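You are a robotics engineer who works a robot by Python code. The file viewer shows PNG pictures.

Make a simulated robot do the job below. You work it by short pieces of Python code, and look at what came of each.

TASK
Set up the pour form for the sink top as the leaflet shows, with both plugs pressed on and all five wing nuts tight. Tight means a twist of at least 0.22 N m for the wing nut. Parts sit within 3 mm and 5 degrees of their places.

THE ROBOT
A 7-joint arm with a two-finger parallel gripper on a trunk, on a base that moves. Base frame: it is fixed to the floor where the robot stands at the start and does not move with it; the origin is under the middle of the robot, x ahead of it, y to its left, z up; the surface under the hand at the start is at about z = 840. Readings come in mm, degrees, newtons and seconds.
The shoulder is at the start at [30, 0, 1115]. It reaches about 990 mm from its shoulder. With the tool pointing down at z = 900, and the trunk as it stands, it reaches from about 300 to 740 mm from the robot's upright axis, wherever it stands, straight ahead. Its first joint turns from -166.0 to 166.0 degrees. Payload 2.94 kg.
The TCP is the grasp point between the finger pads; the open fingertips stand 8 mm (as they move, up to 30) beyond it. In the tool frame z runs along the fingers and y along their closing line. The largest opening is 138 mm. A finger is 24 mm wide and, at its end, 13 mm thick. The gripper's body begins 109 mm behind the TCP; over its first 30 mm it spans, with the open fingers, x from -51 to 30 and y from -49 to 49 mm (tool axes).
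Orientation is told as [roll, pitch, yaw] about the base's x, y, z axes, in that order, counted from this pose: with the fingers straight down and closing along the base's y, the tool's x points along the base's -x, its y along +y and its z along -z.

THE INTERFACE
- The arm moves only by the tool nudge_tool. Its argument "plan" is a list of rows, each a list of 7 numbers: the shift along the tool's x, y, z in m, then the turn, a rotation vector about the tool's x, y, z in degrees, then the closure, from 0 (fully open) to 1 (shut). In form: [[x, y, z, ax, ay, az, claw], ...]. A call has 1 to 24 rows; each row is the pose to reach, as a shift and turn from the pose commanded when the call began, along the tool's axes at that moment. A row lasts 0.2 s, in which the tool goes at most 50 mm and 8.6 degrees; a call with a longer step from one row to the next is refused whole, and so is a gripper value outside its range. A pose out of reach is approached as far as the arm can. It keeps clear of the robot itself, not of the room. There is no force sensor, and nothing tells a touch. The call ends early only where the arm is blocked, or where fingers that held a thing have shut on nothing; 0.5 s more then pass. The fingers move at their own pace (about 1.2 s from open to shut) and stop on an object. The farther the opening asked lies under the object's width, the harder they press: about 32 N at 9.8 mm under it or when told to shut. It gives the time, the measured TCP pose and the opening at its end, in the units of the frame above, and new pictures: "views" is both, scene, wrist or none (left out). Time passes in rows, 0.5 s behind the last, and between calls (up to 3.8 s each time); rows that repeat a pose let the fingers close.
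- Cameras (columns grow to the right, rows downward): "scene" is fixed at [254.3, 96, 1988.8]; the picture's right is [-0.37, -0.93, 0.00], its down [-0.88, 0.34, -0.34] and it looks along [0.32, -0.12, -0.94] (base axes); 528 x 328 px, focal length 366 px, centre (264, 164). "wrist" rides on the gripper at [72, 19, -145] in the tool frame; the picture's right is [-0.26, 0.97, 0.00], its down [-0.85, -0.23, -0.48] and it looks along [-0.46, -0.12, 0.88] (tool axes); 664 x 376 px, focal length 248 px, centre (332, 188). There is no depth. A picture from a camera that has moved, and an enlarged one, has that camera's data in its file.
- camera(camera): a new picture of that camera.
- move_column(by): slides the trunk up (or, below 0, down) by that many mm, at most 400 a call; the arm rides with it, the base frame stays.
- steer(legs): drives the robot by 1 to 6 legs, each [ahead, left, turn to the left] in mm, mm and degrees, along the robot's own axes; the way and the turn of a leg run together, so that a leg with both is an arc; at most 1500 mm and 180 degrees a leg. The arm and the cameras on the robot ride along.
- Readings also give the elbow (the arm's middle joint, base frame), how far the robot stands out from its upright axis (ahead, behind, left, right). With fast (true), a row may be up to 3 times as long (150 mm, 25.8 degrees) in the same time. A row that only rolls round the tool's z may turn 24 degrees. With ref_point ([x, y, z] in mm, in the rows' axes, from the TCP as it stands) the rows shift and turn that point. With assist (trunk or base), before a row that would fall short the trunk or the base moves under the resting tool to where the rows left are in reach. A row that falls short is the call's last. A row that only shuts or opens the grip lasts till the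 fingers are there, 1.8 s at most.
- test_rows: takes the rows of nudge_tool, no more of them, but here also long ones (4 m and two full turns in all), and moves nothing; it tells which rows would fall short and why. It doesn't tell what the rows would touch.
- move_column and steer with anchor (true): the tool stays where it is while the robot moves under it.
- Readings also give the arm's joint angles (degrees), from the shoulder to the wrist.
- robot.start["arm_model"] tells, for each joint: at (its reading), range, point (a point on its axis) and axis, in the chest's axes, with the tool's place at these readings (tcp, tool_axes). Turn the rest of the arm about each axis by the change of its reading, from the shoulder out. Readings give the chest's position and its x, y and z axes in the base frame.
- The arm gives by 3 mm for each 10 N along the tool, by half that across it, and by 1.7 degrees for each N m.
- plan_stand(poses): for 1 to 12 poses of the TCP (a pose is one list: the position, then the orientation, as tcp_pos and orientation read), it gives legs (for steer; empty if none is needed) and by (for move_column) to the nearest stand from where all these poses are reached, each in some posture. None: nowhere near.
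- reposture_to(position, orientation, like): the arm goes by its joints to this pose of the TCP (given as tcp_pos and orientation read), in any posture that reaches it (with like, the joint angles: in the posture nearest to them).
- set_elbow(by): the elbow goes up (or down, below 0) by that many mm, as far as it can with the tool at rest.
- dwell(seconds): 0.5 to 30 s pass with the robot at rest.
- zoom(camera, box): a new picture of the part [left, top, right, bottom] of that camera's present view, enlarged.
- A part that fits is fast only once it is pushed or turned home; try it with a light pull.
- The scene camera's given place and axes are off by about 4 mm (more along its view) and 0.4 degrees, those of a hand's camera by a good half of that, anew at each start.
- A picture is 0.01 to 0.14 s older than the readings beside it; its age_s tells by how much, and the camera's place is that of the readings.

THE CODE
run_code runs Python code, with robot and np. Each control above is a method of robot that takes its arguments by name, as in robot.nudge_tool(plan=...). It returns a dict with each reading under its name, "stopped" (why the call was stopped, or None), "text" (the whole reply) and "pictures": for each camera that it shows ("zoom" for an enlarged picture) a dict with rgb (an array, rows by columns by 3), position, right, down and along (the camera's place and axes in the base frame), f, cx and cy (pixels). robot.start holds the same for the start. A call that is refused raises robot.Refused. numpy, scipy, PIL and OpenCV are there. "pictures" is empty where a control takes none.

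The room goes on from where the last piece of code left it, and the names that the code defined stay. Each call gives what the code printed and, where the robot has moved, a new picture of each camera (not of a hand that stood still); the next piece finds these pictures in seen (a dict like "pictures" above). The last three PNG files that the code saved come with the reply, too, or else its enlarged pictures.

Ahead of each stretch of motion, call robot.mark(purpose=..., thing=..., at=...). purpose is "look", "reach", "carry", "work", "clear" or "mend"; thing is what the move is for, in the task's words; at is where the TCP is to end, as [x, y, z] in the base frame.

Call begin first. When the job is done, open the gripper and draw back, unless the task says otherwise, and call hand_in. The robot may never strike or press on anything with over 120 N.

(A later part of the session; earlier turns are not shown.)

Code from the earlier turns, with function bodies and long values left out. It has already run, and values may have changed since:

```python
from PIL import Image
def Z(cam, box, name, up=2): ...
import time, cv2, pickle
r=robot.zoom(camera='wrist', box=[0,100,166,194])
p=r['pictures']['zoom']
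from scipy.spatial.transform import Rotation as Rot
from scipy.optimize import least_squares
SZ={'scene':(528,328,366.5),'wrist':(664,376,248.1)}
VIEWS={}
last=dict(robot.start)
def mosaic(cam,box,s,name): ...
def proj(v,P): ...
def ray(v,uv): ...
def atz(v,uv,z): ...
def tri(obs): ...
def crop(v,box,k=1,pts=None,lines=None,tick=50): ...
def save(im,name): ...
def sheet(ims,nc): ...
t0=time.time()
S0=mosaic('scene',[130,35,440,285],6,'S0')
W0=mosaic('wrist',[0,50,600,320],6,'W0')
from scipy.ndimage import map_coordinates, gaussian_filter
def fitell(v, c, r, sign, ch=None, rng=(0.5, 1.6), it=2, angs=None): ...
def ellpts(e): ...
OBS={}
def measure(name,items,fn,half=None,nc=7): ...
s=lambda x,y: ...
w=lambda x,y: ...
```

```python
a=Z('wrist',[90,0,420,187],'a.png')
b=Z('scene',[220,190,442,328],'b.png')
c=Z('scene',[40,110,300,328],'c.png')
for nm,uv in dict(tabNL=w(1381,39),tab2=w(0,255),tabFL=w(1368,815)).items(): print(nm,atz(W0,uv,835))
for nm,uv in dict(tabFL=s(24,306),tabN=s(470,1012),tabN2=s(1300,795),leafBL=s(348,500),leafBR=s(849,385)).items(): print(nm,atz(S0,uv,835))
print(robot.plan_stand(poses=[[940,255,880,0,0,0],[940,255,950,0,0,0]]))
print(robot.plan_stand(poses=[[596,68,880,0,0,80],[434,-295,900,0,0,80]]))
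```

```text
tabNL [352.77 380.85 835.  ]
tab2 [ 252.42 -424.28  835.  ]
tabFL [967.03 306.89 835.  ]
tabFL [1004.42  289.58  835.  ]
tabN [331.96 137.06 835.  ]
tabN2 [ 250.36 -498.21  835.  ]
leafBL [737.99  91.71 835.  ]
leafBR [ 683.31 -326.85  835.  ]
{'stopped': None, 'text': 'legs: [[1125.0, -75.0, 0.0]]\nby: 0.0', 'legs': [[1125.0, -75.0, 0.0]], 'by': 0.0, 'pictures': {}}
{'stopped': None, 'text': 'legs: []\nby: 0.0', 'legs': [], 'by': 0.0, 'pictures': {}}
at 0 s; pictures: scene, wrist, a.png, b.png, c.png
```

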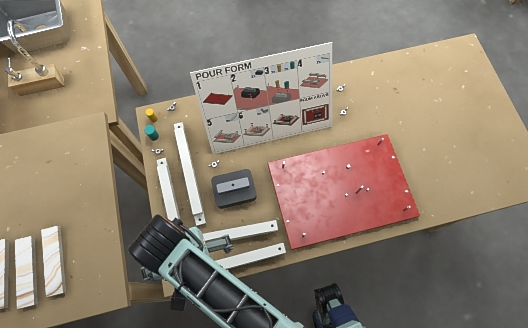

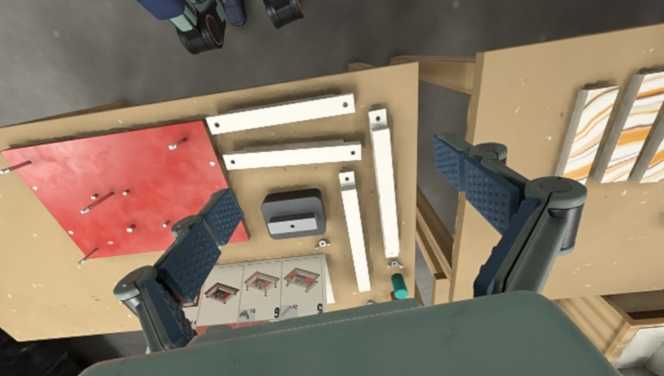

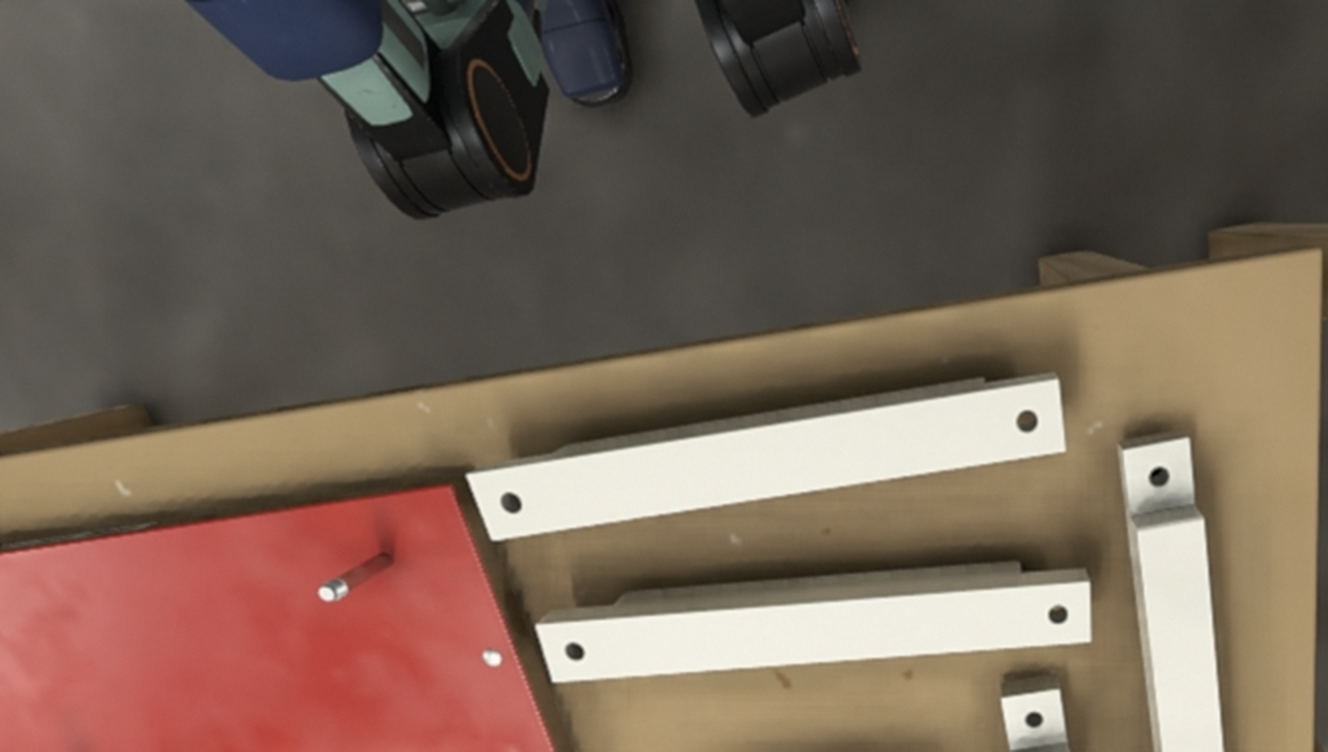

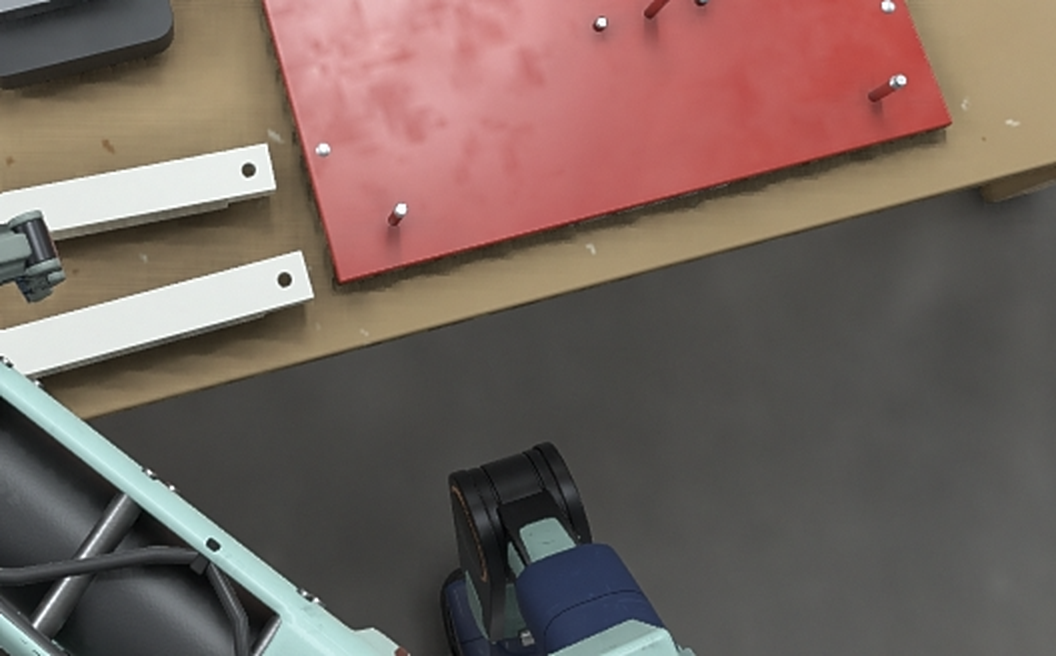

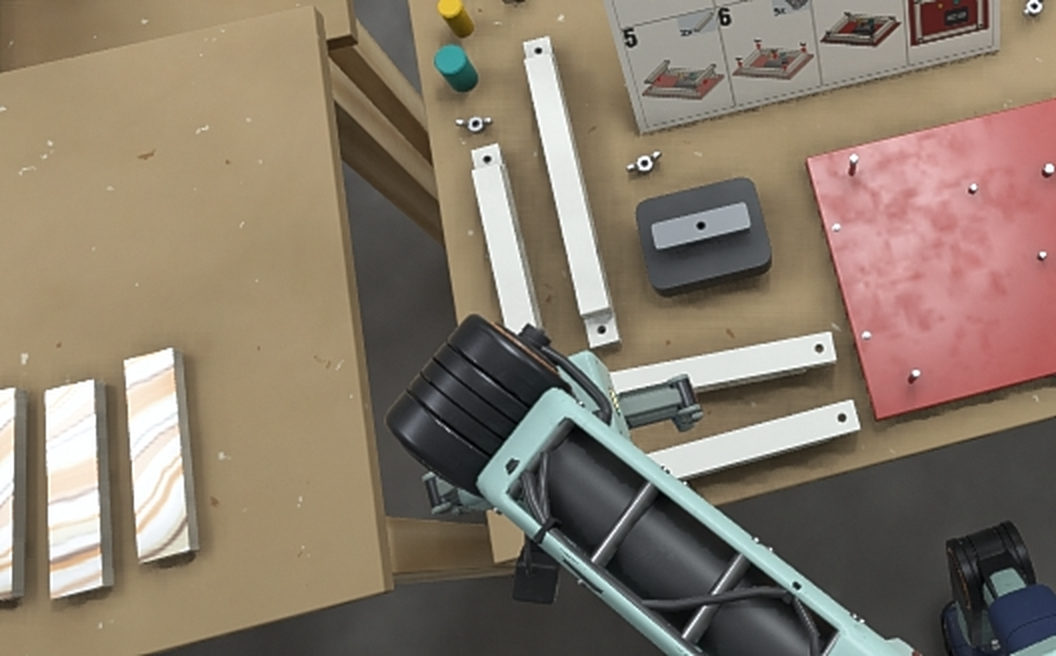

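```python
for P in [[760,0,860,0,0,0],[790,0,860,0,0,0],[820,0,860,0,0,0],[850,0,860,0,0,0],[880,0,860,0,0,0],[815,265,850,0,0,0],[876,264,880,0,0,0],[940,255,880,0,-20,0],[940,255,880,0,-30,0],[960,170,850,0,-30,0],[820,-400,850,0,0,0]]:
    t0=time.time()
    r=robot.plan_stand(poses=[P]); print(P,r['text'].replace('\n',' '),round(time.time()-t0,1))
for k,z in dict(n1=845,n2=845,n3=845,n4=845,n5=845,Y=890,T=890,Af=845,An=845,Bf=845).items(): print(k,atz(S0,OBS['S0'][k]['c'],z))
# knee etc.
print(tri([(S0,(6*(220+ 500/1056*222),6*(190+450/656*138))),(W0,(6*(90+475/1328*330),6*(205/752*187)))]))
print(tri([(S0,(6*(220+ 568/1056*222),6*(190+553/656*138))),(W0,(6*(90+320/1328*330),6*(72/752*187)))]))
```

```text
[760, 0, 860, 0, 0, 0] legs: [[150.0, 0.0, 0.0]] by: 0.0 0.5
[790, 0, 860, 0, 0, 0] legs: [[300.0, 0.0, 0.0]] by: -300.0 0.5
[820, 0, 860, 0, 0, 0] legs: [[300.0, 0.0, 0.0]] by: -300.0 0.6
[850, 0, 860, 0, 0, 0] legs: [[375.0, -75.0, 0.0], [0.0, 0.0, 30.0]] by: -300.0 0.5
[880, 0, 860, 0, 0, 0] legs: [[375.0, -75.0, 0.0], [0.0, 0.0, 30.0]] by: -300.0 0.6
[815, 265, 850, 0, 0, 0] legs: [[150.0, 75.0, 0.0]] by: 0.0 0.5
[876, 264, 880, 0, 0, 0] legs: [[1125.0, -75.0, 0.0]] by: 0.0 0.5
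[940, 255, 880, 0, -20, 0] legs: [[1125.0, -75.0, 0.0]] by: 0.0 0.5
[940, 255, 880, 0, -30, 0] legs: [[150.0, 75.0, 0.0]] by: 0.0 0.5
[960, 170, 850, 0, -30, 0] legs: [[300.0, 0.0, 0.0]] by: -300.0 0.6
[820, -400, 850, 0, 0, 0] legs: [[300.0, -375.0, 0.0]] by: -300.0 0.6
n1 [697.53  99.29 845.  ]
n2 [810.75 259.7  845.  ]
n3 [952.38 168.43 845.  ]
n4 [ 715.94 -384.79  845.  ]
n5 [ 805.69 -415.16  845.  ]
Y [936.01 241.6  890.  ]
T [872.51 258.32 890.  ]
Af [871.57 168.24 845.  ]
An [538.54 200.93 845.  ]
Bf [765.68 259.46 845.  ]
(array([ 195.37, -152.23,  396.52]), array([8.7, 8.7]))
(array([ 116.56, -146.44,  548.81]), array([4.49, 4.49]))
at 0 s; pictures: scene, wrist
```

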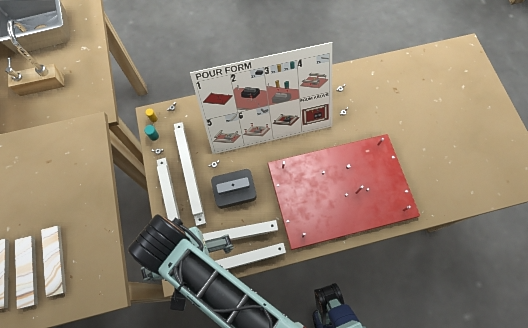

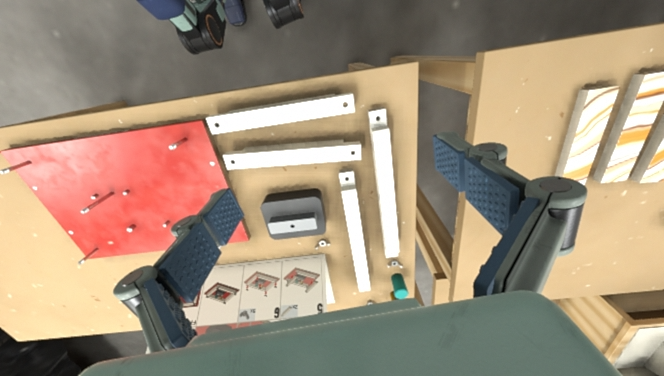

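```python
def Rtool(ori): return Rot.from_euler('xyz',ori,degrees=True).as_matrix()@np.diag([-1.,1,-1])
Rt=Rtool([0,0,0]); tcp=np.array([373.7,217.6,1176.3])
def padlines(v,g,zt,tcp,Rt,L=38):
    out=[]
    for sg in (1,-1):
        P=np.array([[12,sg*g/2,zt],[-12,sg*g/2,zt],[-12,sg*g/2,zt-L],[12,sg*g/2,zt-L],[12,sg*g/2,zt]])
        out.append(proj(v,tcp+P@Rt.T))
    return out
L=padlines(W0,138,8,tcp,Rt)
save(sheet([crop(W0,[1100,1050,1550,1550],1.5,lines=L),crop(W0,[2520,730,2970,1230],1.5,lines=L)],2),'a.png')
save(sheet([crop(W0,[1540,1100,2000,1520],1.6),crop(S0,[1240,990,1560,1270],2.4)],2),'b.png')
print('left trestle foot',atz(W0,w(1150,47),0),atz(W0,w(1190,42),0))
print('right trestle foot',atz(W0,w(412,168),0),atz(S0,s(1245,825),0))
print('robot foot tip',atz(W0,(6*(90+595/1328*330),6*(103/752*187)),30),'left knee',atz(W0,(6*(90+810/1328*330),6*(92/752*187)),400))
print(W0['R'].T@Rt, (W0['pos']-tcp)@Rt)
```

```text
left trestle foot [363.98 303.15   0.  ] [372.84 360.25   0.  ]
right trestle foot [ 227.74 -832.79    0.  ] [ 239.63 -842.26    0.  ]
robot foot tip [  88.61 -129.53   30.  ] left knee [186.56 138.87 400.  ]
[[-0.26  0.96 -0.  ]
 [-0.85 -0.23 -0.48]
 [-0.46 -0.12  0.88]] [  72.4   20.5 -144.5]
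at 0 s; pictures: a.png, b.png
```

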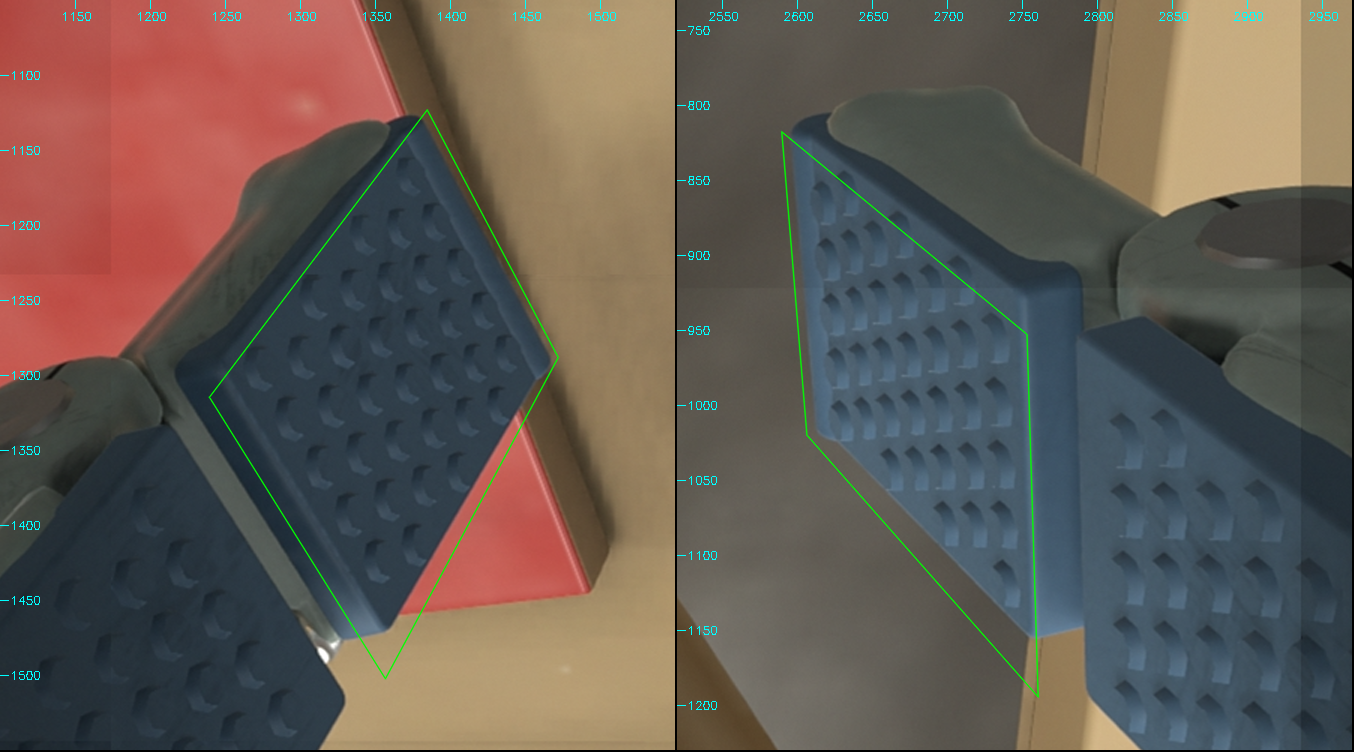

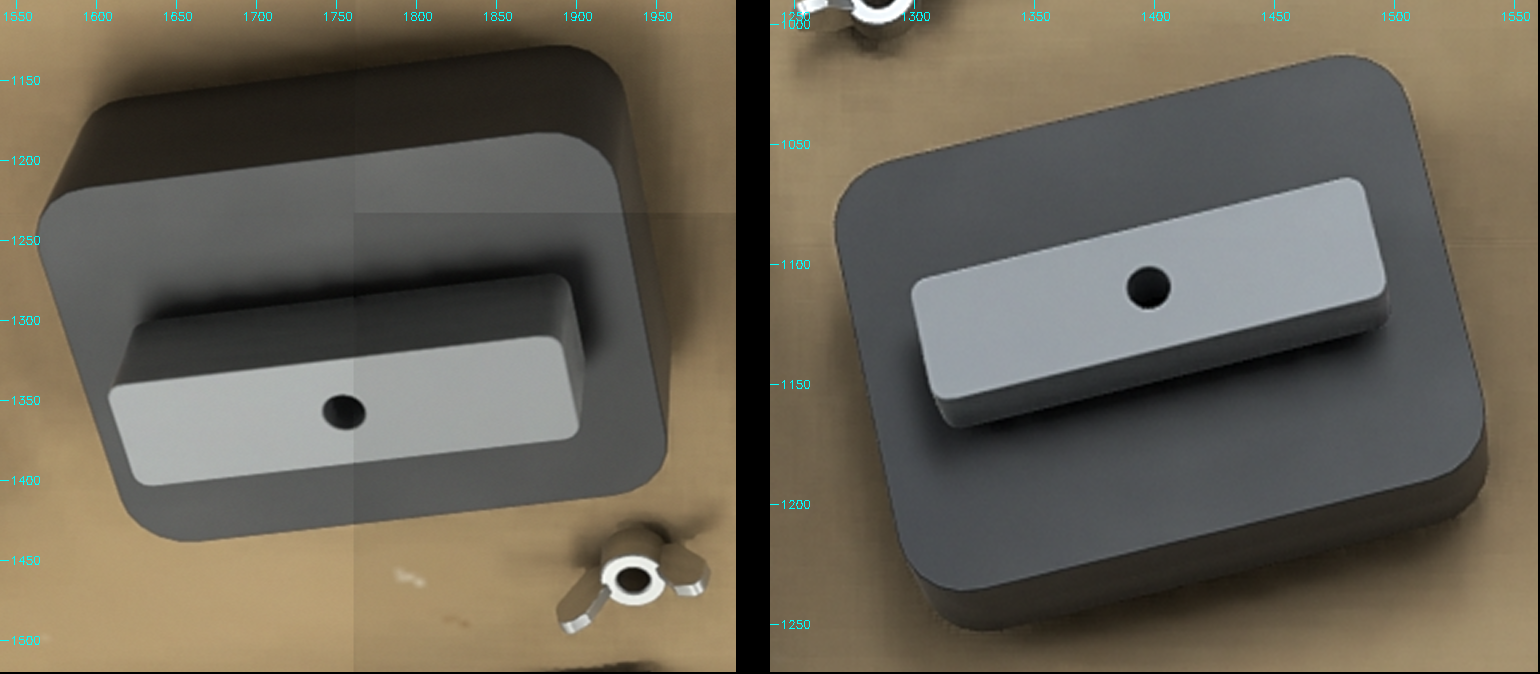

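```python
def fitline(v,a,b,sign=0,wid=6,n=40,ch=None):
    # edge points near the segment a-b ; sign: + if bright on the left-hand normal side
    a=np.array(a,float);b=np.array(b,float);d=(b-a)/np.linalg.norm(b-a);nrm=np.array([-d[1],d[0]])
    l,t=np.maximum(np.minimum(a,b).astype(int)-wid-8,0); r_,bt=np.maximum(a,b).astype(int)+wid+8
    sub=v['rgb'][t:bt,l:r_].astype(float); g=gaussian_filter(sub.mean(2) if ch is None else sub@np.array(ch,float),0.8)
    ts=np.linspace(0,1,n);o=np.linspace(-wid,wid,wid*20+1)
    P=a+(b-a)*ts[:,None,None]+nrm*o[None,:,None]
    pr=map_coordinates(g,[P[...,1]-t-.5,P[...,0]-l-.5],order=3,mode='nearest'); gr=np.gradient(pr,axis=1)
    if sign==0: sign=np.sign(gr.max(1).mean()+gr.min(1).mean())
    j=(gr*sign).argmax(1); E=P[np.arange(n),j]; keep=np.ones(n,bool)
    for _ in range(5):
        co=np.polyfit(ts[keep],o[j][keep],1); e=o[j]-np.polyval(co,ts); keep=np.abs(e)<max(0.35,2.5*np.median(np.abs(e)))
    return np.array([a+nrm*np.polyval(co,0),b+nrm*np.polyval(co,1)]),e[keep].std(),keep.mean()
def ang(d): return np.degrees(np.arctan2(d[1],d[0]))
for v,a,b in [(S0,(1310,1104),(1472,1065)),(S0,(1320,1155),(1485,1115)),(W0,(1625,1339),(1870,1310)),(W0,(1645,1402),(1885,1374))]:
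    L,e,k=fitline(v,a,b);P=atz(v,L,887);print(P[0],P[1],ang(P[1]-P[0]),e,k)

CMD=dict(p=np.array([373.7,217.6,1176.5]),R=Rtool([0,0,0]),c=0.0)
LOG=[]
def claw(g): return float(np.clip(1-g/138.,0,1))
def ori_of(R): return Rot.from_matrix(R@np.diag([-1.,1,-1])).as_euler('xyz',degrees=True)
def path(wps,vmax=45,wmax=8.0,blend=40,acc=3.0,vend=None):
    """wps: list of (p,R or None,opening or None); returns smooth list of (p,R,claw)"""
    Ps=[CMD['p']]+[np.array(w[0],float) for w in wps]
    Rs=[CMD['R']]+[w[1] for w in wps]; Cs=[CMD['c']]+[None if w[2] is None else claw(w[2]) for w in wps]
    for i in range(1,len(Ps)):
        if Rs[i] is None: Rs[i]=Rs[i-1]
        if Cs[i] is None: Cs[i]=Cs[i-1]
    vs=[(w[3] if len(w)>3 else vmax) for w in wps]
    rv=[Rot.from_matrix(Rs[i].T@Rs[i+1]).as_rotvec() for i in range(len(wps))]
    T=np.array([max(np.linalg.norm(Ps[i+1]-Ps[i])/vs[i],np.degrees(np.linalg.norm(rv[i]))/wmax,abs(Cs[i+1]-Cs[i])*5,1e-3) for i in range(len(wps))])
    K=np.r_[0,np.cumsum(T)]; tot=K[-1]+acc; n=int(np.ceil(tot-1e-6)); out=[]
    for t in np.linspace(0,tot,n+1)[1:]:
        tt=t-np.linspace(0,acc,41) if acc>0 else np.array([t])
        fr=np.clip((tt[:,None]-K[None,:-1])/T[None],0,1).mean(0)
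        p=Ps[0]+sum(fr[i]*(Ps[i+1]-Ps[i]) for i in range(len(wps))); R=Rs[0]
        for i in range(len(wps)): R=R@Rot.from_rotvec(rv[i]*fr[i]).as_matrix()
        out.append((p,R,float(np.clip(Cs[0]+sum(fr[i]*(Cs[i+1]-Cs[i]) for i in range(len(wps))),0,1))))
    return out
def rows_of(poses):
    return [[*map(float,CMD['R'].T@(p-CMD['p'])/1000),*map(float,Rot.from_matrix(CMD['R'].T@R).as_rotvec(degrees=True)),float(c)] for p,R,c in poses]
def report(r):
    e=np.array(r['tcp_pos'])-CMD['p']; er=Rot.from_matrix(Rtool(r['orientation'])@CMD['R'].T).as_rotvec(degrees=True)
    print('t',r['t'],'tcp',r['tcp_pos'],r['orientation'],'err',e,er,'grip',r['grip_width'],'q',r['joint angles'],'STOP:' if r['stopped'] else '',r['stopped'] or '')
def run(poses,**kw):
    global last
    nch=int(np.ceil(len(poses)/24)); i=0
    for ch in np.array_split(np.arange(len(poses)),nch):
        ps=[poses[j] for j in ch]
        r=robot.nudge_tool(plan=rows_of(ps),**kw); last=r
        CMD.update(p=ps[-1][0].copy(),R=ps[-1][1].copy(),c=ps[-1][2]); LOG.append((dict(CMD),{k:v for k,v in r.items() if k!='pictures'})); report(r)
        if r['stopped']: print(r['text']); raise RuntimeError('stopped')
    return r
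def test(poses):
    idx=np.unique(np.linspace(0,len(poses)-1,min(24,len(poses))).round().astype(int))
    r=robot.test_rows(plan=rows_of([poses[i] for i in idx])); print(len(poses),'rows;',r['text']); return r
def Ry(yaw): return Rtool([0,0,yaw])
pl=path([([596,66,985],Ry(-98),60)])
test(pl)
robot.mark(purpose='reach',thing='basin block',at=[596,66,985])
r=run(pl); print(r['text'])
```

```text
[614.05 108.37 887.  ] [602.93  22.18 887.  ] -97.35078746782035 0.04289943080306564 1.0
[586.26 112.52 887.  ] [574.97  25.4  887.  ] -97.383164714415 0.03984197207985568 1.0
[576.2   27.06 887.  ] [587.36 115.63 887.  ] 82.81942273163283 0.04807894930064159 1.0
[604.85  23.41 887.  ] [616.15 112.32 887.  ] 82.75841555360168 0.07304904672216385 1.0
16 rows; every row is in reach
t 3.6 tcp [597.0, 65.2, 983.9] [-0.2, 0.1, -97.9] err [ 1.  -0.8 -1.1] [0.13 0.18 0.1 ] grip 60.8 q [-17.3, 37.8, -16.6, 79.7, 11.3, 64.3, 96.9]  
t: 3.6
tcp_pos: [597.0, 65.2, 983.9]
orientation: [-0.2, 0.1, -97.9]
grip_width: 60.8
joint angles: [-17.3, 37.8, -16.6, 79.7, 11.3, 64.3, 96.9]
elbow: [267.1, 60.7, 1380.6]
joints allow a turn about the tool's z of: [100.0, -310.0]
trunk travel left (down, up): [-335.0, 118.0]
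robot x, y, heading: [4.2, 1.4, 0.2]
stands out: [650.0, 283.0, 283.0, 283.0]
chest position: [1.0, 0.4, 1115.3]
chest axes: [[1.0, 0.0, -0.0001], [0.0, 1.0, 0.0], [0.0001, 0.0, 1.0]]
at 4 s; pictures: scene, wrist
```

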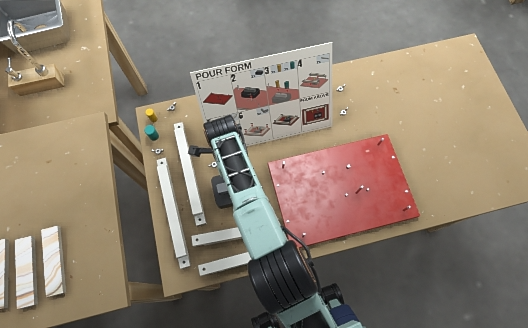

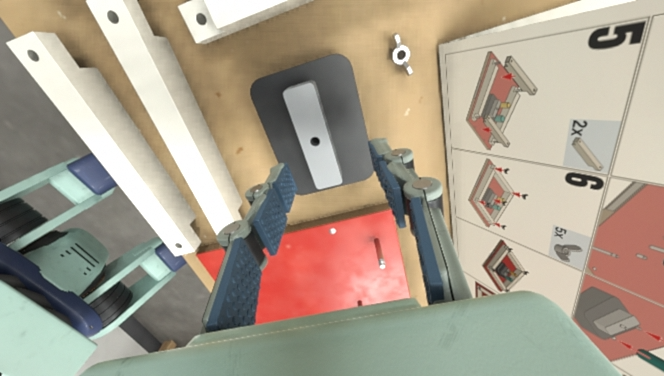

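```python
W1=mosaic('wrist',[0,0,664,376],4,'W1')
S1=mosaic('scene',[160,215,350,328],6,'S1')
save(crop(W1,[0,0,2656,1504],0.55,tick=100),'a.png')
save(crop(S1,[960,1290,2100,1968],1,tick=100),'b.png')
Rt=Rtool(last['orientation'])
np.set_printoptions(precision=3)
print((W1['pos']-W1['tcp'])@Rt, Rot.from_matrix(Rt.T@W1['R']).as_euler('xyz',degrees=True))
print((W0['pos']-W0['tcp'])@Rtool(W0['ori']), Rot.from_matrix(Rtool(W0['ori']).T@W0['R']).as_euler('xyz',degrees=True))
print((W1['pos']-CMD['p'])@CMD['R'], Rot.from_matrix(CMD['R'].T@W1['R']).as_euler('xyz',degrees=True))
print(seen['wrist']['position'],W1['pos'])
```

```text
[  72.968   18.578 -145.739] [-28.413  -0.037 105.237]
[  72.149   20.4   -143.926] [-28.296   0.002 105.227]
[  72.094   20.062 -144.7  ] [-28.369  -0.256 105.136]
[ 625.9  134.6 1129.7] [ 625.9  134.6 1129.7]
at 4 s; pictures: a.png, b.png
```

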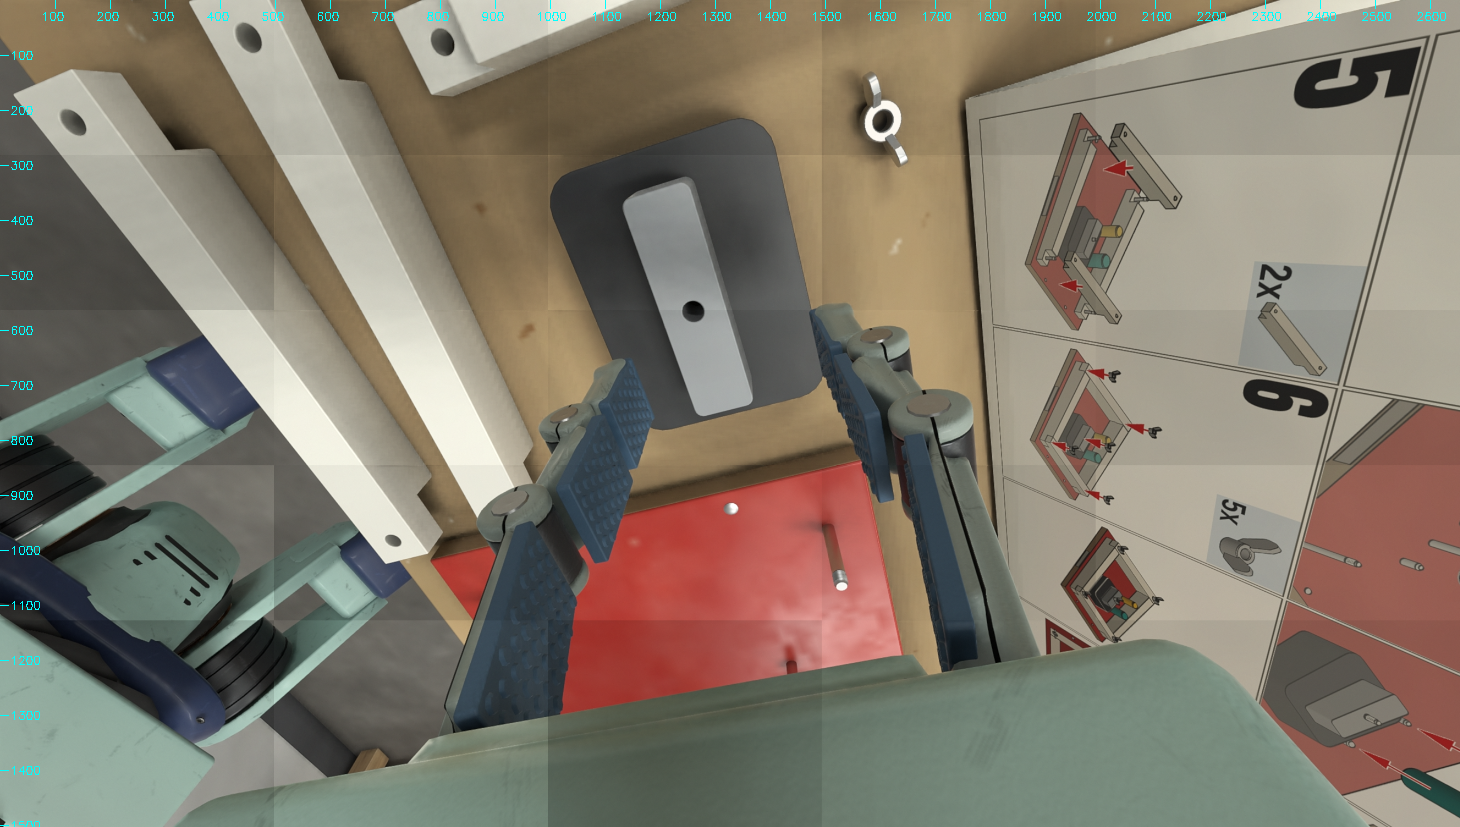

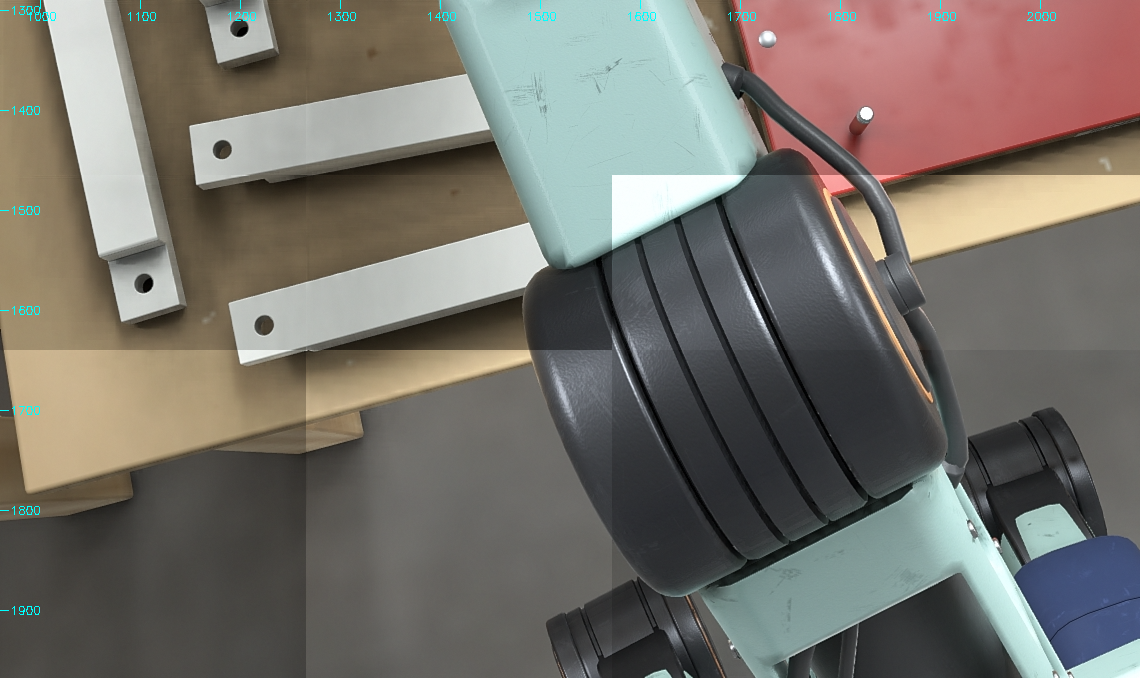

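```python
w=lambda x,y:(x/0.55,y/0.55)
measure('W1',dict(Dl=(w(73.5,122.5),24,-1),Cl=(w(249,38),25,-1),An=(w(443,42),22,-1),Dr=(w(393,541),14,-1),bH=(w(693,311),20,-1),n1=(w(882.5,121),18,-1),sFL=(w(841.5,586),8,1),kLF=(w(731.5,509),11,1)),'a.png')
VIEWS['S1']=S1
measure('S1',dict(Bn=((1104,1573),9.5,-1),Cl=((1182,1439),9.5,-1),Dl=((1224,1615),9.5,-1),An=((1199,1319),9,-1),sNL=((1826,1403),5.5,1)),'b.png')
print(OBS['S1']['An']['c'],OBS['S0']['An']['c'],OBS['S1']['sNL']['c'],OBS['S0']['sNL']['c'])
BAD={('S0','kLF'),('S0','kLN'),('S0','dR'),('W0','pY'),('W0','pT'),('W0','dL'),('W0','dR'),('W0','T'),('W0','kRF'),('W0','kRN')}
SAMEZ=[['sFL','sFR','sNL','sNR'],['n1','n2','n3','n4','n5'],['Af','An','Bf','Bn'],['Cl','Cr','Dl','Dr']]
PT={}
CAL=dict(w=np.zeros(6),s=np.zeros(6))
def corr(v,x,d=None):
    p=v['pos0']+v['R0']@x[:3]; R=v['R0']@Rot.from_rotvec(x[3:],degrees=True).as_matrix()
    if d is not None: p=p+d[:3]; R=Rot.from_rotvec(d[3:],degrees=True).as_matrix()@R
    return p,R
def BA(sp=0.3,sr=0.05,verbose=True):
    ob=[(n,k,e['c']) for n in OBS for k,e in OBS[n].items() if (n,k) not in BAD and not k.startswith('_')]
    cnt={}
    for n,k,c in ob: cnt.setdefault(k,set()).add(n if VIEWS[n]['cam']=='wrist' else 'S')
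    ingrp={k for g in SAMEZ for k in g}
    names=[k for k in cnt if len(cnt[k])>=2 or k in ingrp]; ob=[o for o in ob if o[1] in names]
    wv=sorted({n for n,_,_ in ob if VIEWS[n]['cam']=='wrist'}); allv=sorted({n for n,_,_ in ob})
    P0=[]
    for k in names:
        o=[(VIEWS[n],c) for n,kk,c in ob if kk==k]
        P0.append(tri(o)[0] if len(cnt[k])>=2 else atz(o[0][0],o[0][1],850))
    x0=np.r_[CAL['w'],CAL['s'],np.zeros(6*len(wv)),np.ravel(P0)]; o0=12+6*len(wv)
    byv={n:([names.index(k) for nn,k,c in ob if nn==n],np.array([c for nn,k,c in ob if nn==n])) for n in allv}
    def cams(x): return {n:(corr(VIEWS[n],x[:6],x[12+6*wv.index(n):18+6*wv.index(n)]) if n in wv else corr(VIEWS[n],x[6:12])) for n in allv}
    def res(x,det=False):
        P=x[o0:].reshape(-1,3);C=cams(x);out=[];dd={}
        for n in allv:
            v=VIEWS[n];i,c=byv[n]; e=proj(dict(pos=C[n][0],R=C[n][1],f=v['f'],cx=v['cx'],cy=v['cy']),P[i])-c
            dd[n]=e; e=e.ravel()/(0.5 if n in wv else 0.25); out.append(np.sign(e)*np.sqrt(8*(np.sqrt(1+e*e/4)-1)))
        if det: return dd
        out+=[x[:3]/2.5,x[3:6]/0.25,x[6:9]/np.array([4,4,7]),x[9:12]/0.4,(x[12:o0].reshape(-1,6)/np.array([sp]*3+[sr]*3)).ravel()]
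        for g in SAMEZ:
            z=np.array([P[names.index(k),2] for k in g if k in names]); 
            if len(z)>1: out.append((z-z.mean())/0.1)
        return np.concatenate(out)
    so=least_squares(res,x0,x_scale='jac'); x=so.x; sd=np.sqrt(np.diag(np.linalg.pinv(so.jac.T@so.jac)))
    CAL.update(w=x[:6].copy(),s=x[6:12].copy()); C=cams(x)
    for n,v in VIEWS.items(): v['pos'],v['R']=C[n] if n in C else corr(v,CAL['w' if v['cam']=='wrist' else 's'])
    for i,k in enumerate(names): PT[k]=x[o0+3*i:o0+3*i+3].copy()
    print('cost',round(so.cost,1),'dof',len(so.fun)-len(x),'wrist',x[:6],'+-',sd[:6],'\nscene',x[6:12])
    dd=res(x,True)
    for n in allv:
        e=np.linalg.norm(dd[n],axis=1)
        if verbose or n==list(OBS)[-1]: print(n,'rms %.2f'%np.sqrt((e**2).mean()),'worst',names[byv[n][0][e.argmax()]],round(e.max(),2),x[12+6*wv.index(n):18+6*wv.index(n)] if n in wv else '')
    if verbose:
        for i,k in enumerate(names): print(k,PT[k].round(2),sd[o0+3*i:o0+3*i+3].round(2))
BA(0.05,0.01,False)
BA()
```

```text
[1199.385 1318.179] [1199.443 1318.171] [1826.529 1403.427] [1826.625 1403.497]
cost 2.1 dof 40 wrist [ 0.48  -0.612 -0.167  0.087 -0.16  -0.035] +- [0.675 1.279 2.073 0.048 0.099 0.179] 
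scene [-3.453  0.908 -2.253 -0.391 -0.12  -0.188]
S1 rms 0.06 worst An 0.09 
cost 2.1 dof 40 wrist [ 0.467 -0.593 -0.184  0.084 -0.156 -0.033] +- [0.817 1.366 2.081 0.059 0.105 0.18 ] 
scene [-3.428  0.991 -2.152 -0.386 -0.123 -0.186]
S0 rms 0.04 worst sNL 0.08 
S1 rms 0.06 worst An 0.09 
W0 rms 0.09 worst An 0.15 [-0.017 -0.008 -0.026 -0.002 -0.004  0.001]
W1 rms 0.10 worst An 0.15 [ 0.016 -0.012  0.025  0.009  0.002 -0.003]
sFL [592.3  -97.23 908.88] [0.87 0.84 2.55]
sFR [ 552.11 -423.66  908.87] [1.81 1.55 2.56]
sNL [364.68 -69.27 908.88] [0.56 0.56 2.56]
sNR [ 324.6  -395.64  908.88] [1.61 1.42 2.56]
sC [ 428.8  -282.96  932.85] [1.24 1.05 2.56]
bH [582.35  75.88 904.82] [0.66 0.7  2.57]
Af [854.82 176.96 860.88] [1.4  1.62 2.61]
An [527.27 208.1  860.88] [0.78 0.69 2.61]
Bf [750.63 266.52 860.88] [1.28 1.39 2.61]
Cr [425.35   7.56 880.68] [0.44 0.44 2.58]
Dr [353.46  11.91 880.67] [0.41 0.5  2.58]
n1 [687.31 108.49 852.26] [0.95 1.04 2.69]
n2 [799.04 268.16 852.25] [1.45 1.51 2.69]
n3 [939.31 178.01 852.25] [1.91 1.88 2.69]
n4 [ 706.72 -371.36  852.25] [1.69 1.65 2.69]
n5 [ 795.51 -400.85  852.25] [2.14 1.97 2.69]
Bn [422.6  291.86 860.88] [0.94 0.75 2.61]
Cl [467.47 232.99 880.68] [0.78 0.66 2.58]
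Dl [379.6  239.76 880.66] [0.77 0.66 2.58]
at 4 s; pictures: a.png, b.png
```

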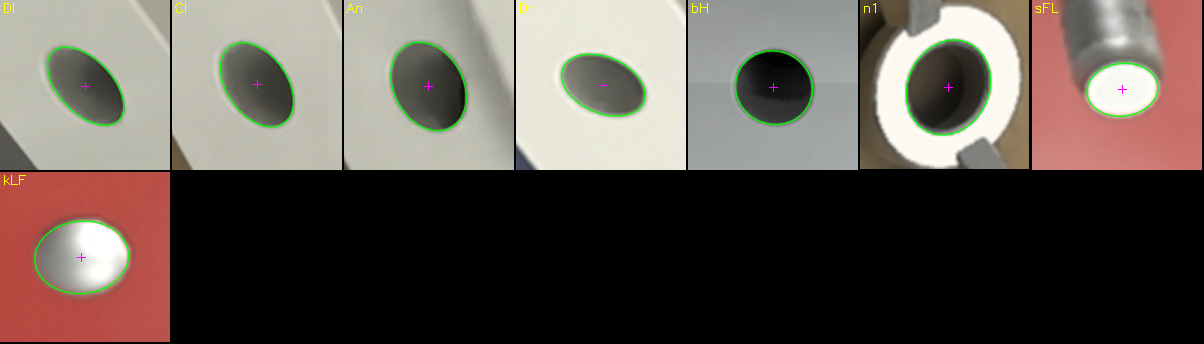

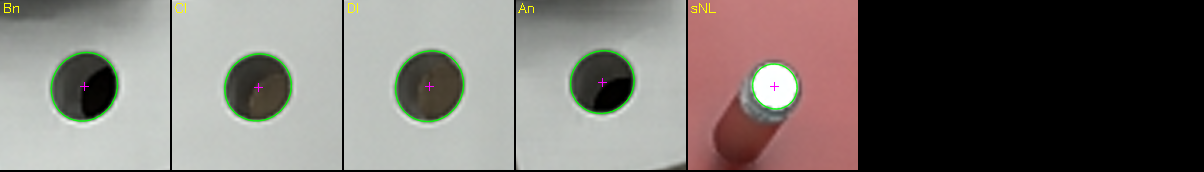

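```python
MS=[]
def addmount(p,r):
    Rt=Rtool(r['orientation']);Rc=np.array([p['right'],p['down'],p['along']]).T
    MS.append(np.r_[(np.array(p['position'])-r['tcp_pos'])@Rt,Rot.from_matrix(Rt.T@Rc).as_euler('xyz',degrees=True)])
addmount(robot.start['pictures']['wrist'],robot.start);addmount(seen['wrist'],last)
MNT=dict(p=np.array([72.2,19.4,-144.9]),R=Rot.from_euler('xyz',[-28.35,0,105.2],degrees=True).as_matrix())
def toolpose(v):
    R=v['R0']@MNT['R'].T; return v['pos0']-R@MNT['p'],R
def intool(v):
    p,R=toolpose(v); pc,Rc=corr(v,CAL['w']); o=dict(v); o['pos']=(pc-p)@R; o['R']=R.T@Rc; return o
for v in (W0,W1):
    p,R=toolpose(v);print(p,ori_of(R))
T1=intool(W1);T0=intool(W0)
def aty(v,uv,y):
    d=ray(v,uv); return v['pos']+d*((y-v['pos'][1])/d[...,1])[...,None]
L=padlines(T1,60.8,27,np.zeros(3),np.eye(3)); L0=padlines(T0,138,8,np.zeros(3),np.eye(3))
save(sheet([crop(W1,[1040,620,1240,880],3,lines=L),crop(W1,[1420,530,1620,790],3,lines=L)],2),'a.png')
save(sheet([crop(W1,[1400,800,1700,1120],2.2),crop(W1,[1510,110,1710,320],3.3)],2),'b.png')
print('plate corner FL',tri([(S0,(780+579/0.7,210+537/0.7)),(W0,(821/.55,300+629/.55)),(W1,w(862,461))]))
print('table spot',tri([(S0,(780+472/0.7,210+779/0.7)),(W0,(939/.55,300+392/.55)),(W1,w(527,331))]))
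print('table spot',tri([(S0,(780+429/0.7,210+530/0.7)),(W1,w(895,246))]))
for v,a,b in [(S0,(1310,1104),(1472,1065)),(S0,(1320,1155),(1485,1115)),(W0,(1625,1339),(1870,1310)),(W0,(1645,1402),(1885,1374))]:
    L,e,k=fitline(v,a,b);P=atz(v,L,904.8);print(P[0],P[1],ang(P[1]-P[0]),e,k)
```

```text
[ 373.614  218.706 1175.956] [ 0.016 -0.049 -0.027]
[596.103  65.981 984.825] [ -0.252   0.049 -97.937]
plate corner FL (array([626.113, -57.237, 858.948]), array([0.337, 0.04 , 0.372]))
table spot (array([480.088,  85.461, 841.31 ]), array([1.104, 1.001, 0.17 ]))
table spot (array([680.472,  49.473, 839.927]), array([0.33, 0.33]))
[601.327 116.894 904.8  ] [590.644  32.091 904.8  ] -97.1803167857881 0.04289943080306564 1.0
[574.037 120.87  904.8  ] [563.195  35.151 904.8  ] -97.20892776102164 0.03984197207985568 1.0
[563.282  35.309 904.8  ] [573.904 120.249 904.8  ] 82.87196295246733 0.04807894930064159 1.0
[590.71   31.819 904.8  ] [601.449 117.074 904.8  ] 82.82043760370223 0.07304904672216385 1.0
at 4 s; pictures: a.png, b.png
```

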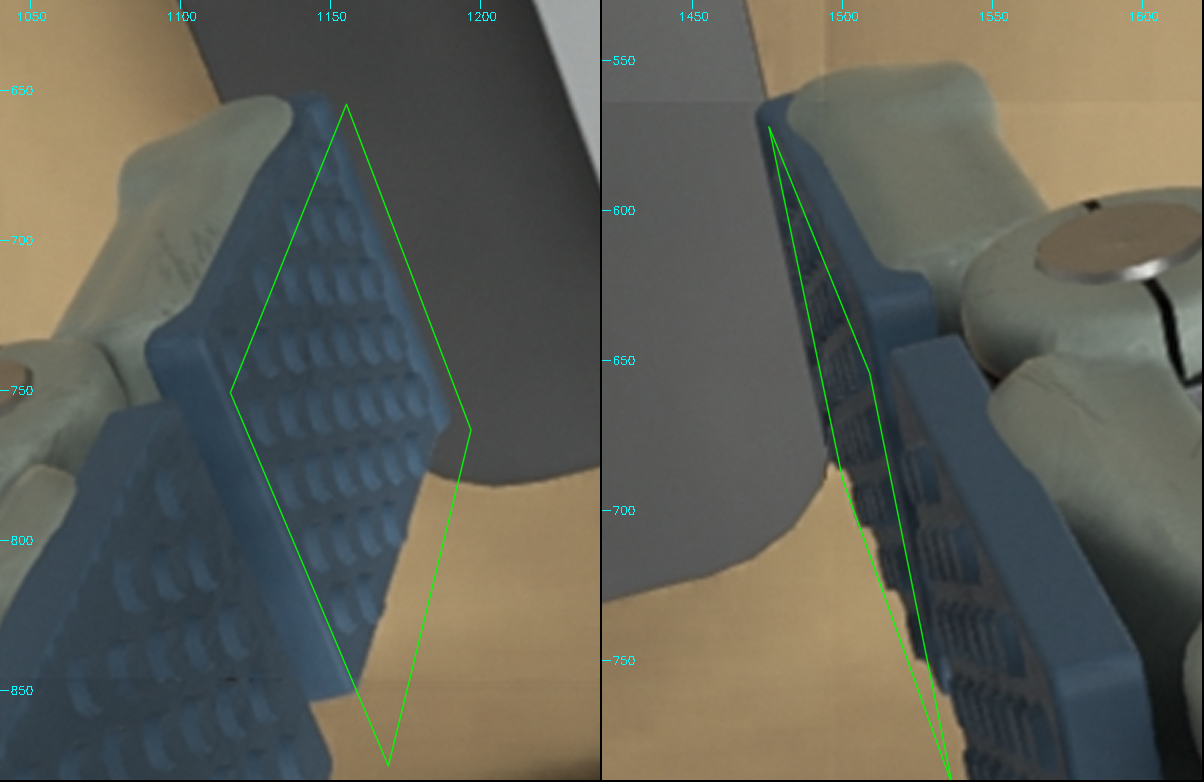

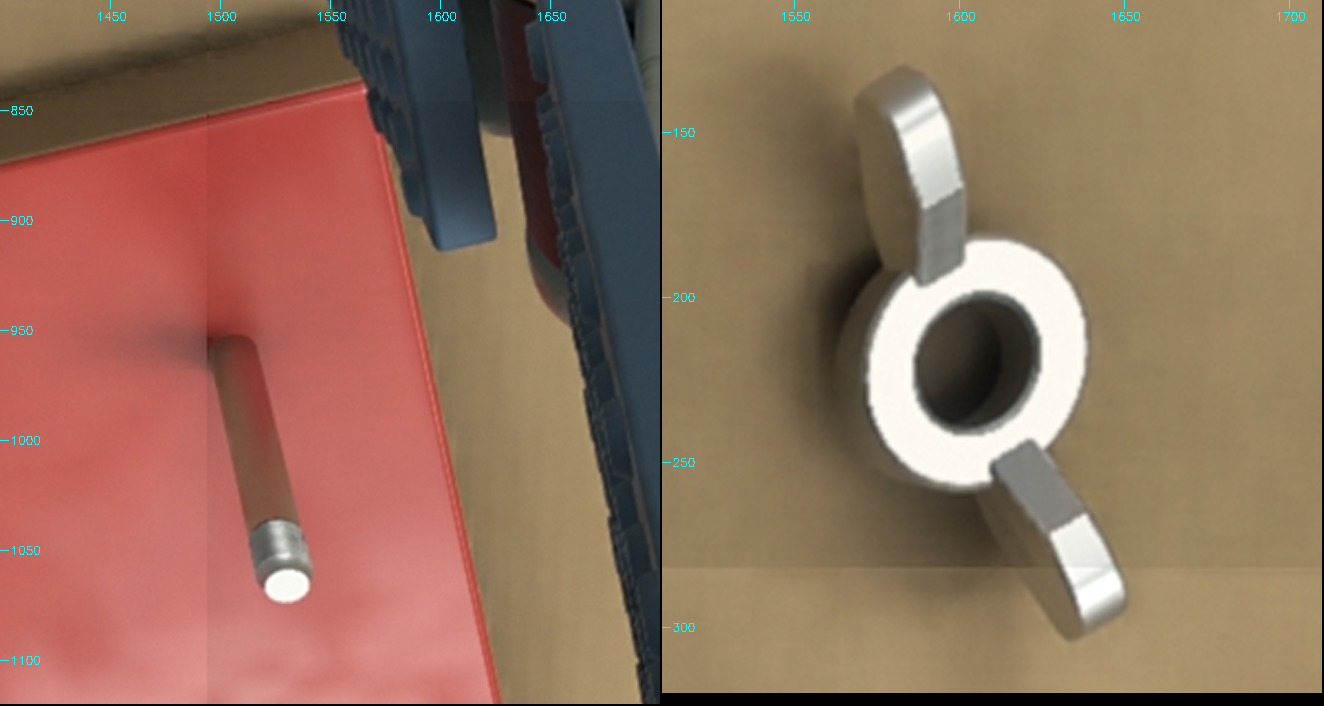

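```python
def grip(g,n=1): return [(CMD['p'].copy(),CMD['R'].copy(),claw(g))]*n
def then_grip(pl,g,n=1): return pl+[(pl[-1][0],pl[-1][1],claw(g))]*n
robot.mark(purpose='reach',thing='basin block',at=[582.3,75.9,914.5])
pl=path([([582.3,75.9,950],Ry(-97.2),50,25),([582.3,75.9,914.5],None,None,18)],acc=2)
r=run(then_grip(pl,0))
W2=mosaic('wrist',[0,0,664,282],4,'W2')
save(crop(W2,[0,0,2656,1128],0.55,tick=100,pts=[proj(dict(W2,pos=corr(W2,CAL['w'])[0],R=corr(W2,CAL['w'])[1]),PT[k]) for k in PT]),'a.png')
print(toolpose(W2)[0],ori_of(toolpose(W2)[1]))
```

```text
t 5.8 tcp [581.7, 75.5, 913.0] [0.3, -0.1, -96.9] err [-0.6 -0.4 -1.5] [-0.136 -0.285  0.3  ] grip 28.0 q [-18.4, 40.8, -15.4, 87.4, 12.4, 53.3, 96.2]  
[582.729  76.455 912.793] [  0.146  -0.112 -96.958]
at 6 s; pictures: scene, wrist, a.png
```

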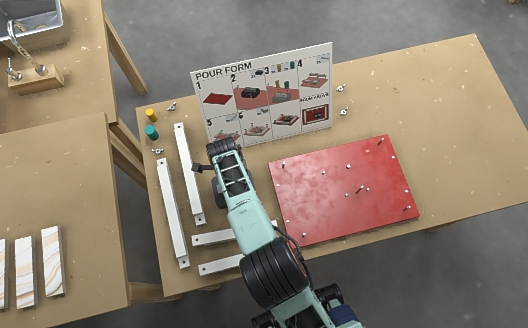

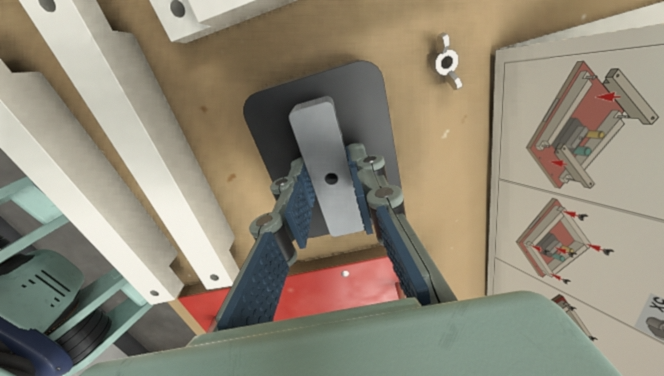

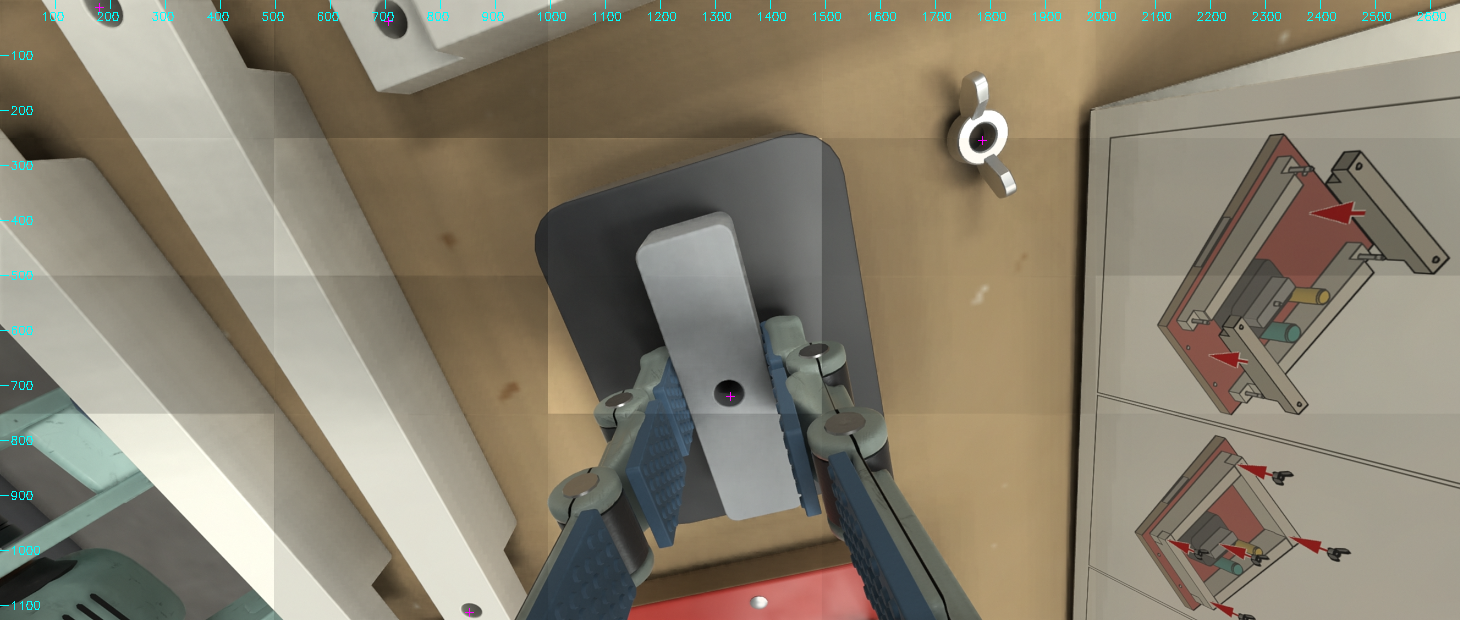

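```python
def fuse(v):
    if 'posr' not in v: v['posr'],v['Rr']=v['pos0'].copy(),v['R0'].copy()
    Rt=Rtool(v['ori']); R1=v['Rr']@MNT['R'].T
    R=Rot.from_matrix([Rt,R1]).mean().as_matrix()
    v['pos0']=0.5*(v['posr']+v['tcp']+R@MNT['p']); v['R0']=R@MNT['R']
    v['pos'],v['R']=corr(v,CAL['w'])
for v in (W0,W1,W2): fuse(v)
addmount(seen['wrist'],last);print(np.array(MS))
RAD=dict(s=3.0,b=4.75,A=4.75,B=4.75,C=4.75,D=4.75,n=4.9,p=3,d=2.5,k=4.5)
def auto(name,keys,fn='m.png',rename={}):
    v=VIEWS[name];it={}
    for k in keys:
        P=PT[k];dep=((P-v['pos'])@v['R'])[2];r=RAD.get(k,RAD.get(k[0]))*v['f']/dep
        it[rename.get(k,k)]=(proj(v,P),r,1 if k[0] in 'spdk' else -1)
    measure(name,it,fn)
auto('W2',['n1','Dr','bH'],rename={'bH':'_bH'})
measure('W2',dict(kLF=(w(759,602),13,1)),'a.png')
BA(0.4,0.08)
def truetool(v):
    Rm=MNT['R']@Rot.from_rotvec(CAL['w'][3:],degrees=True).as_matrix(); pm=MNT['p']+MNT['R']@CAL['w'][:3]
    R=v['R']@Rm.T; return v['pos']-R@pm,R
p,R=truetool(W2);print(p,ori_of(R))
H=atz(W2,OBS['W2']['_bH']['c'],PT['bH'][2]);print(H,(H-p)@R)
```

```text
[[  72.149   20.4   -143.926  -28.296    0.002  105.227]
 [  72.968   18.578 -145.739  -28.413   -0.037  105.237]
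 [  73.284   20.768 -144.621  -28.402   -0.145  105.258]]
cost 20.3 dof 45 wrist [ 2.304 -1.831 -0.102  0.027 -0.137 -0.052] +- [0.815 1.362 2.087 0.068 0.111 0.18 ] 
scene [-3.809  1.441 -8.405 -0.289 -0.086 -0.113]
S0 rms 0.06 worst Dr 0.15 
S1 rms 0.05 worst An 0.09 
W0 rms 0.11 worst n1 0.18 [-0.058 -0.    -0.064  0.01  -0.002 -0.112]
W1 rms 0.66 worst kLF 1.73 [ 0.278  0.201 -0.337  0.071 -0.017 -0.115]
W2 rms 0.83 worst kLF 1.04 [-0.213 -0.245  0.381 -0.06   0.039  0.225]
sFL [594.58 -99.12 905.26] [0.91 0.88 2.5 ]
sFR [ 553.6  -428.61  905.25] [1.87 1.52 2.51]
sNL [364.85 -70.51 905.25] [0.61 0.61 2.51]
sNR [ 323.95 -399.82  905.25] [1.65 1.41 2.51]
sC [ 429.26 -286.29  929.38] [1.29 1.04 2.51]
bH [584.75  75.57 901.23] [0.7  0.76 2.51]
Af [860.05 177.21 856.9 ] [1.5  1.67 2.55]
An [529.35 209.06 856.9 ] [0.82 0.74 2.54]
Bf [754.91 267.72 856.9 ] [1.45 1.38 2.55]
Cr [426.21   6.89 876.81] [0.51 0.52 2.53]
Dr [353.67  11.45 876.8 ] [0.47 0.57 2.53]
n1 [690.67 108.31 848.53] [0.97 1.09 2.63]
n2 [803.66 269.28 848.52] [1.46 1.54 2.63]
n3 [945.22 178.12 848.52] [1.71 1.95 2.63]
n4 [ 709.73 -375.98  848.52] [1.93 1.73 2.63]
n5 [ 799.38 -405.94  848.52] [2.28 2.03 2.63]
Bn [423.83 293.68 856.9 ] [0.97 0.77 2.55]
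Cl [469.   234.26 876.82] [0.81 0.69 2.52]
Dl [380.35 241.19 876.8 ] [0.8  0.69 2.53]
kLF [547.02 -54.3  864.97] [0.86 1.33 2.82]
[582.296  75.452 913.355] [  0.192  -0.171 -96.704]
[583.311  74.503 901.228] [-0.788  1.078 12.133]
at 6 s; pictures: m.png, a.png
```

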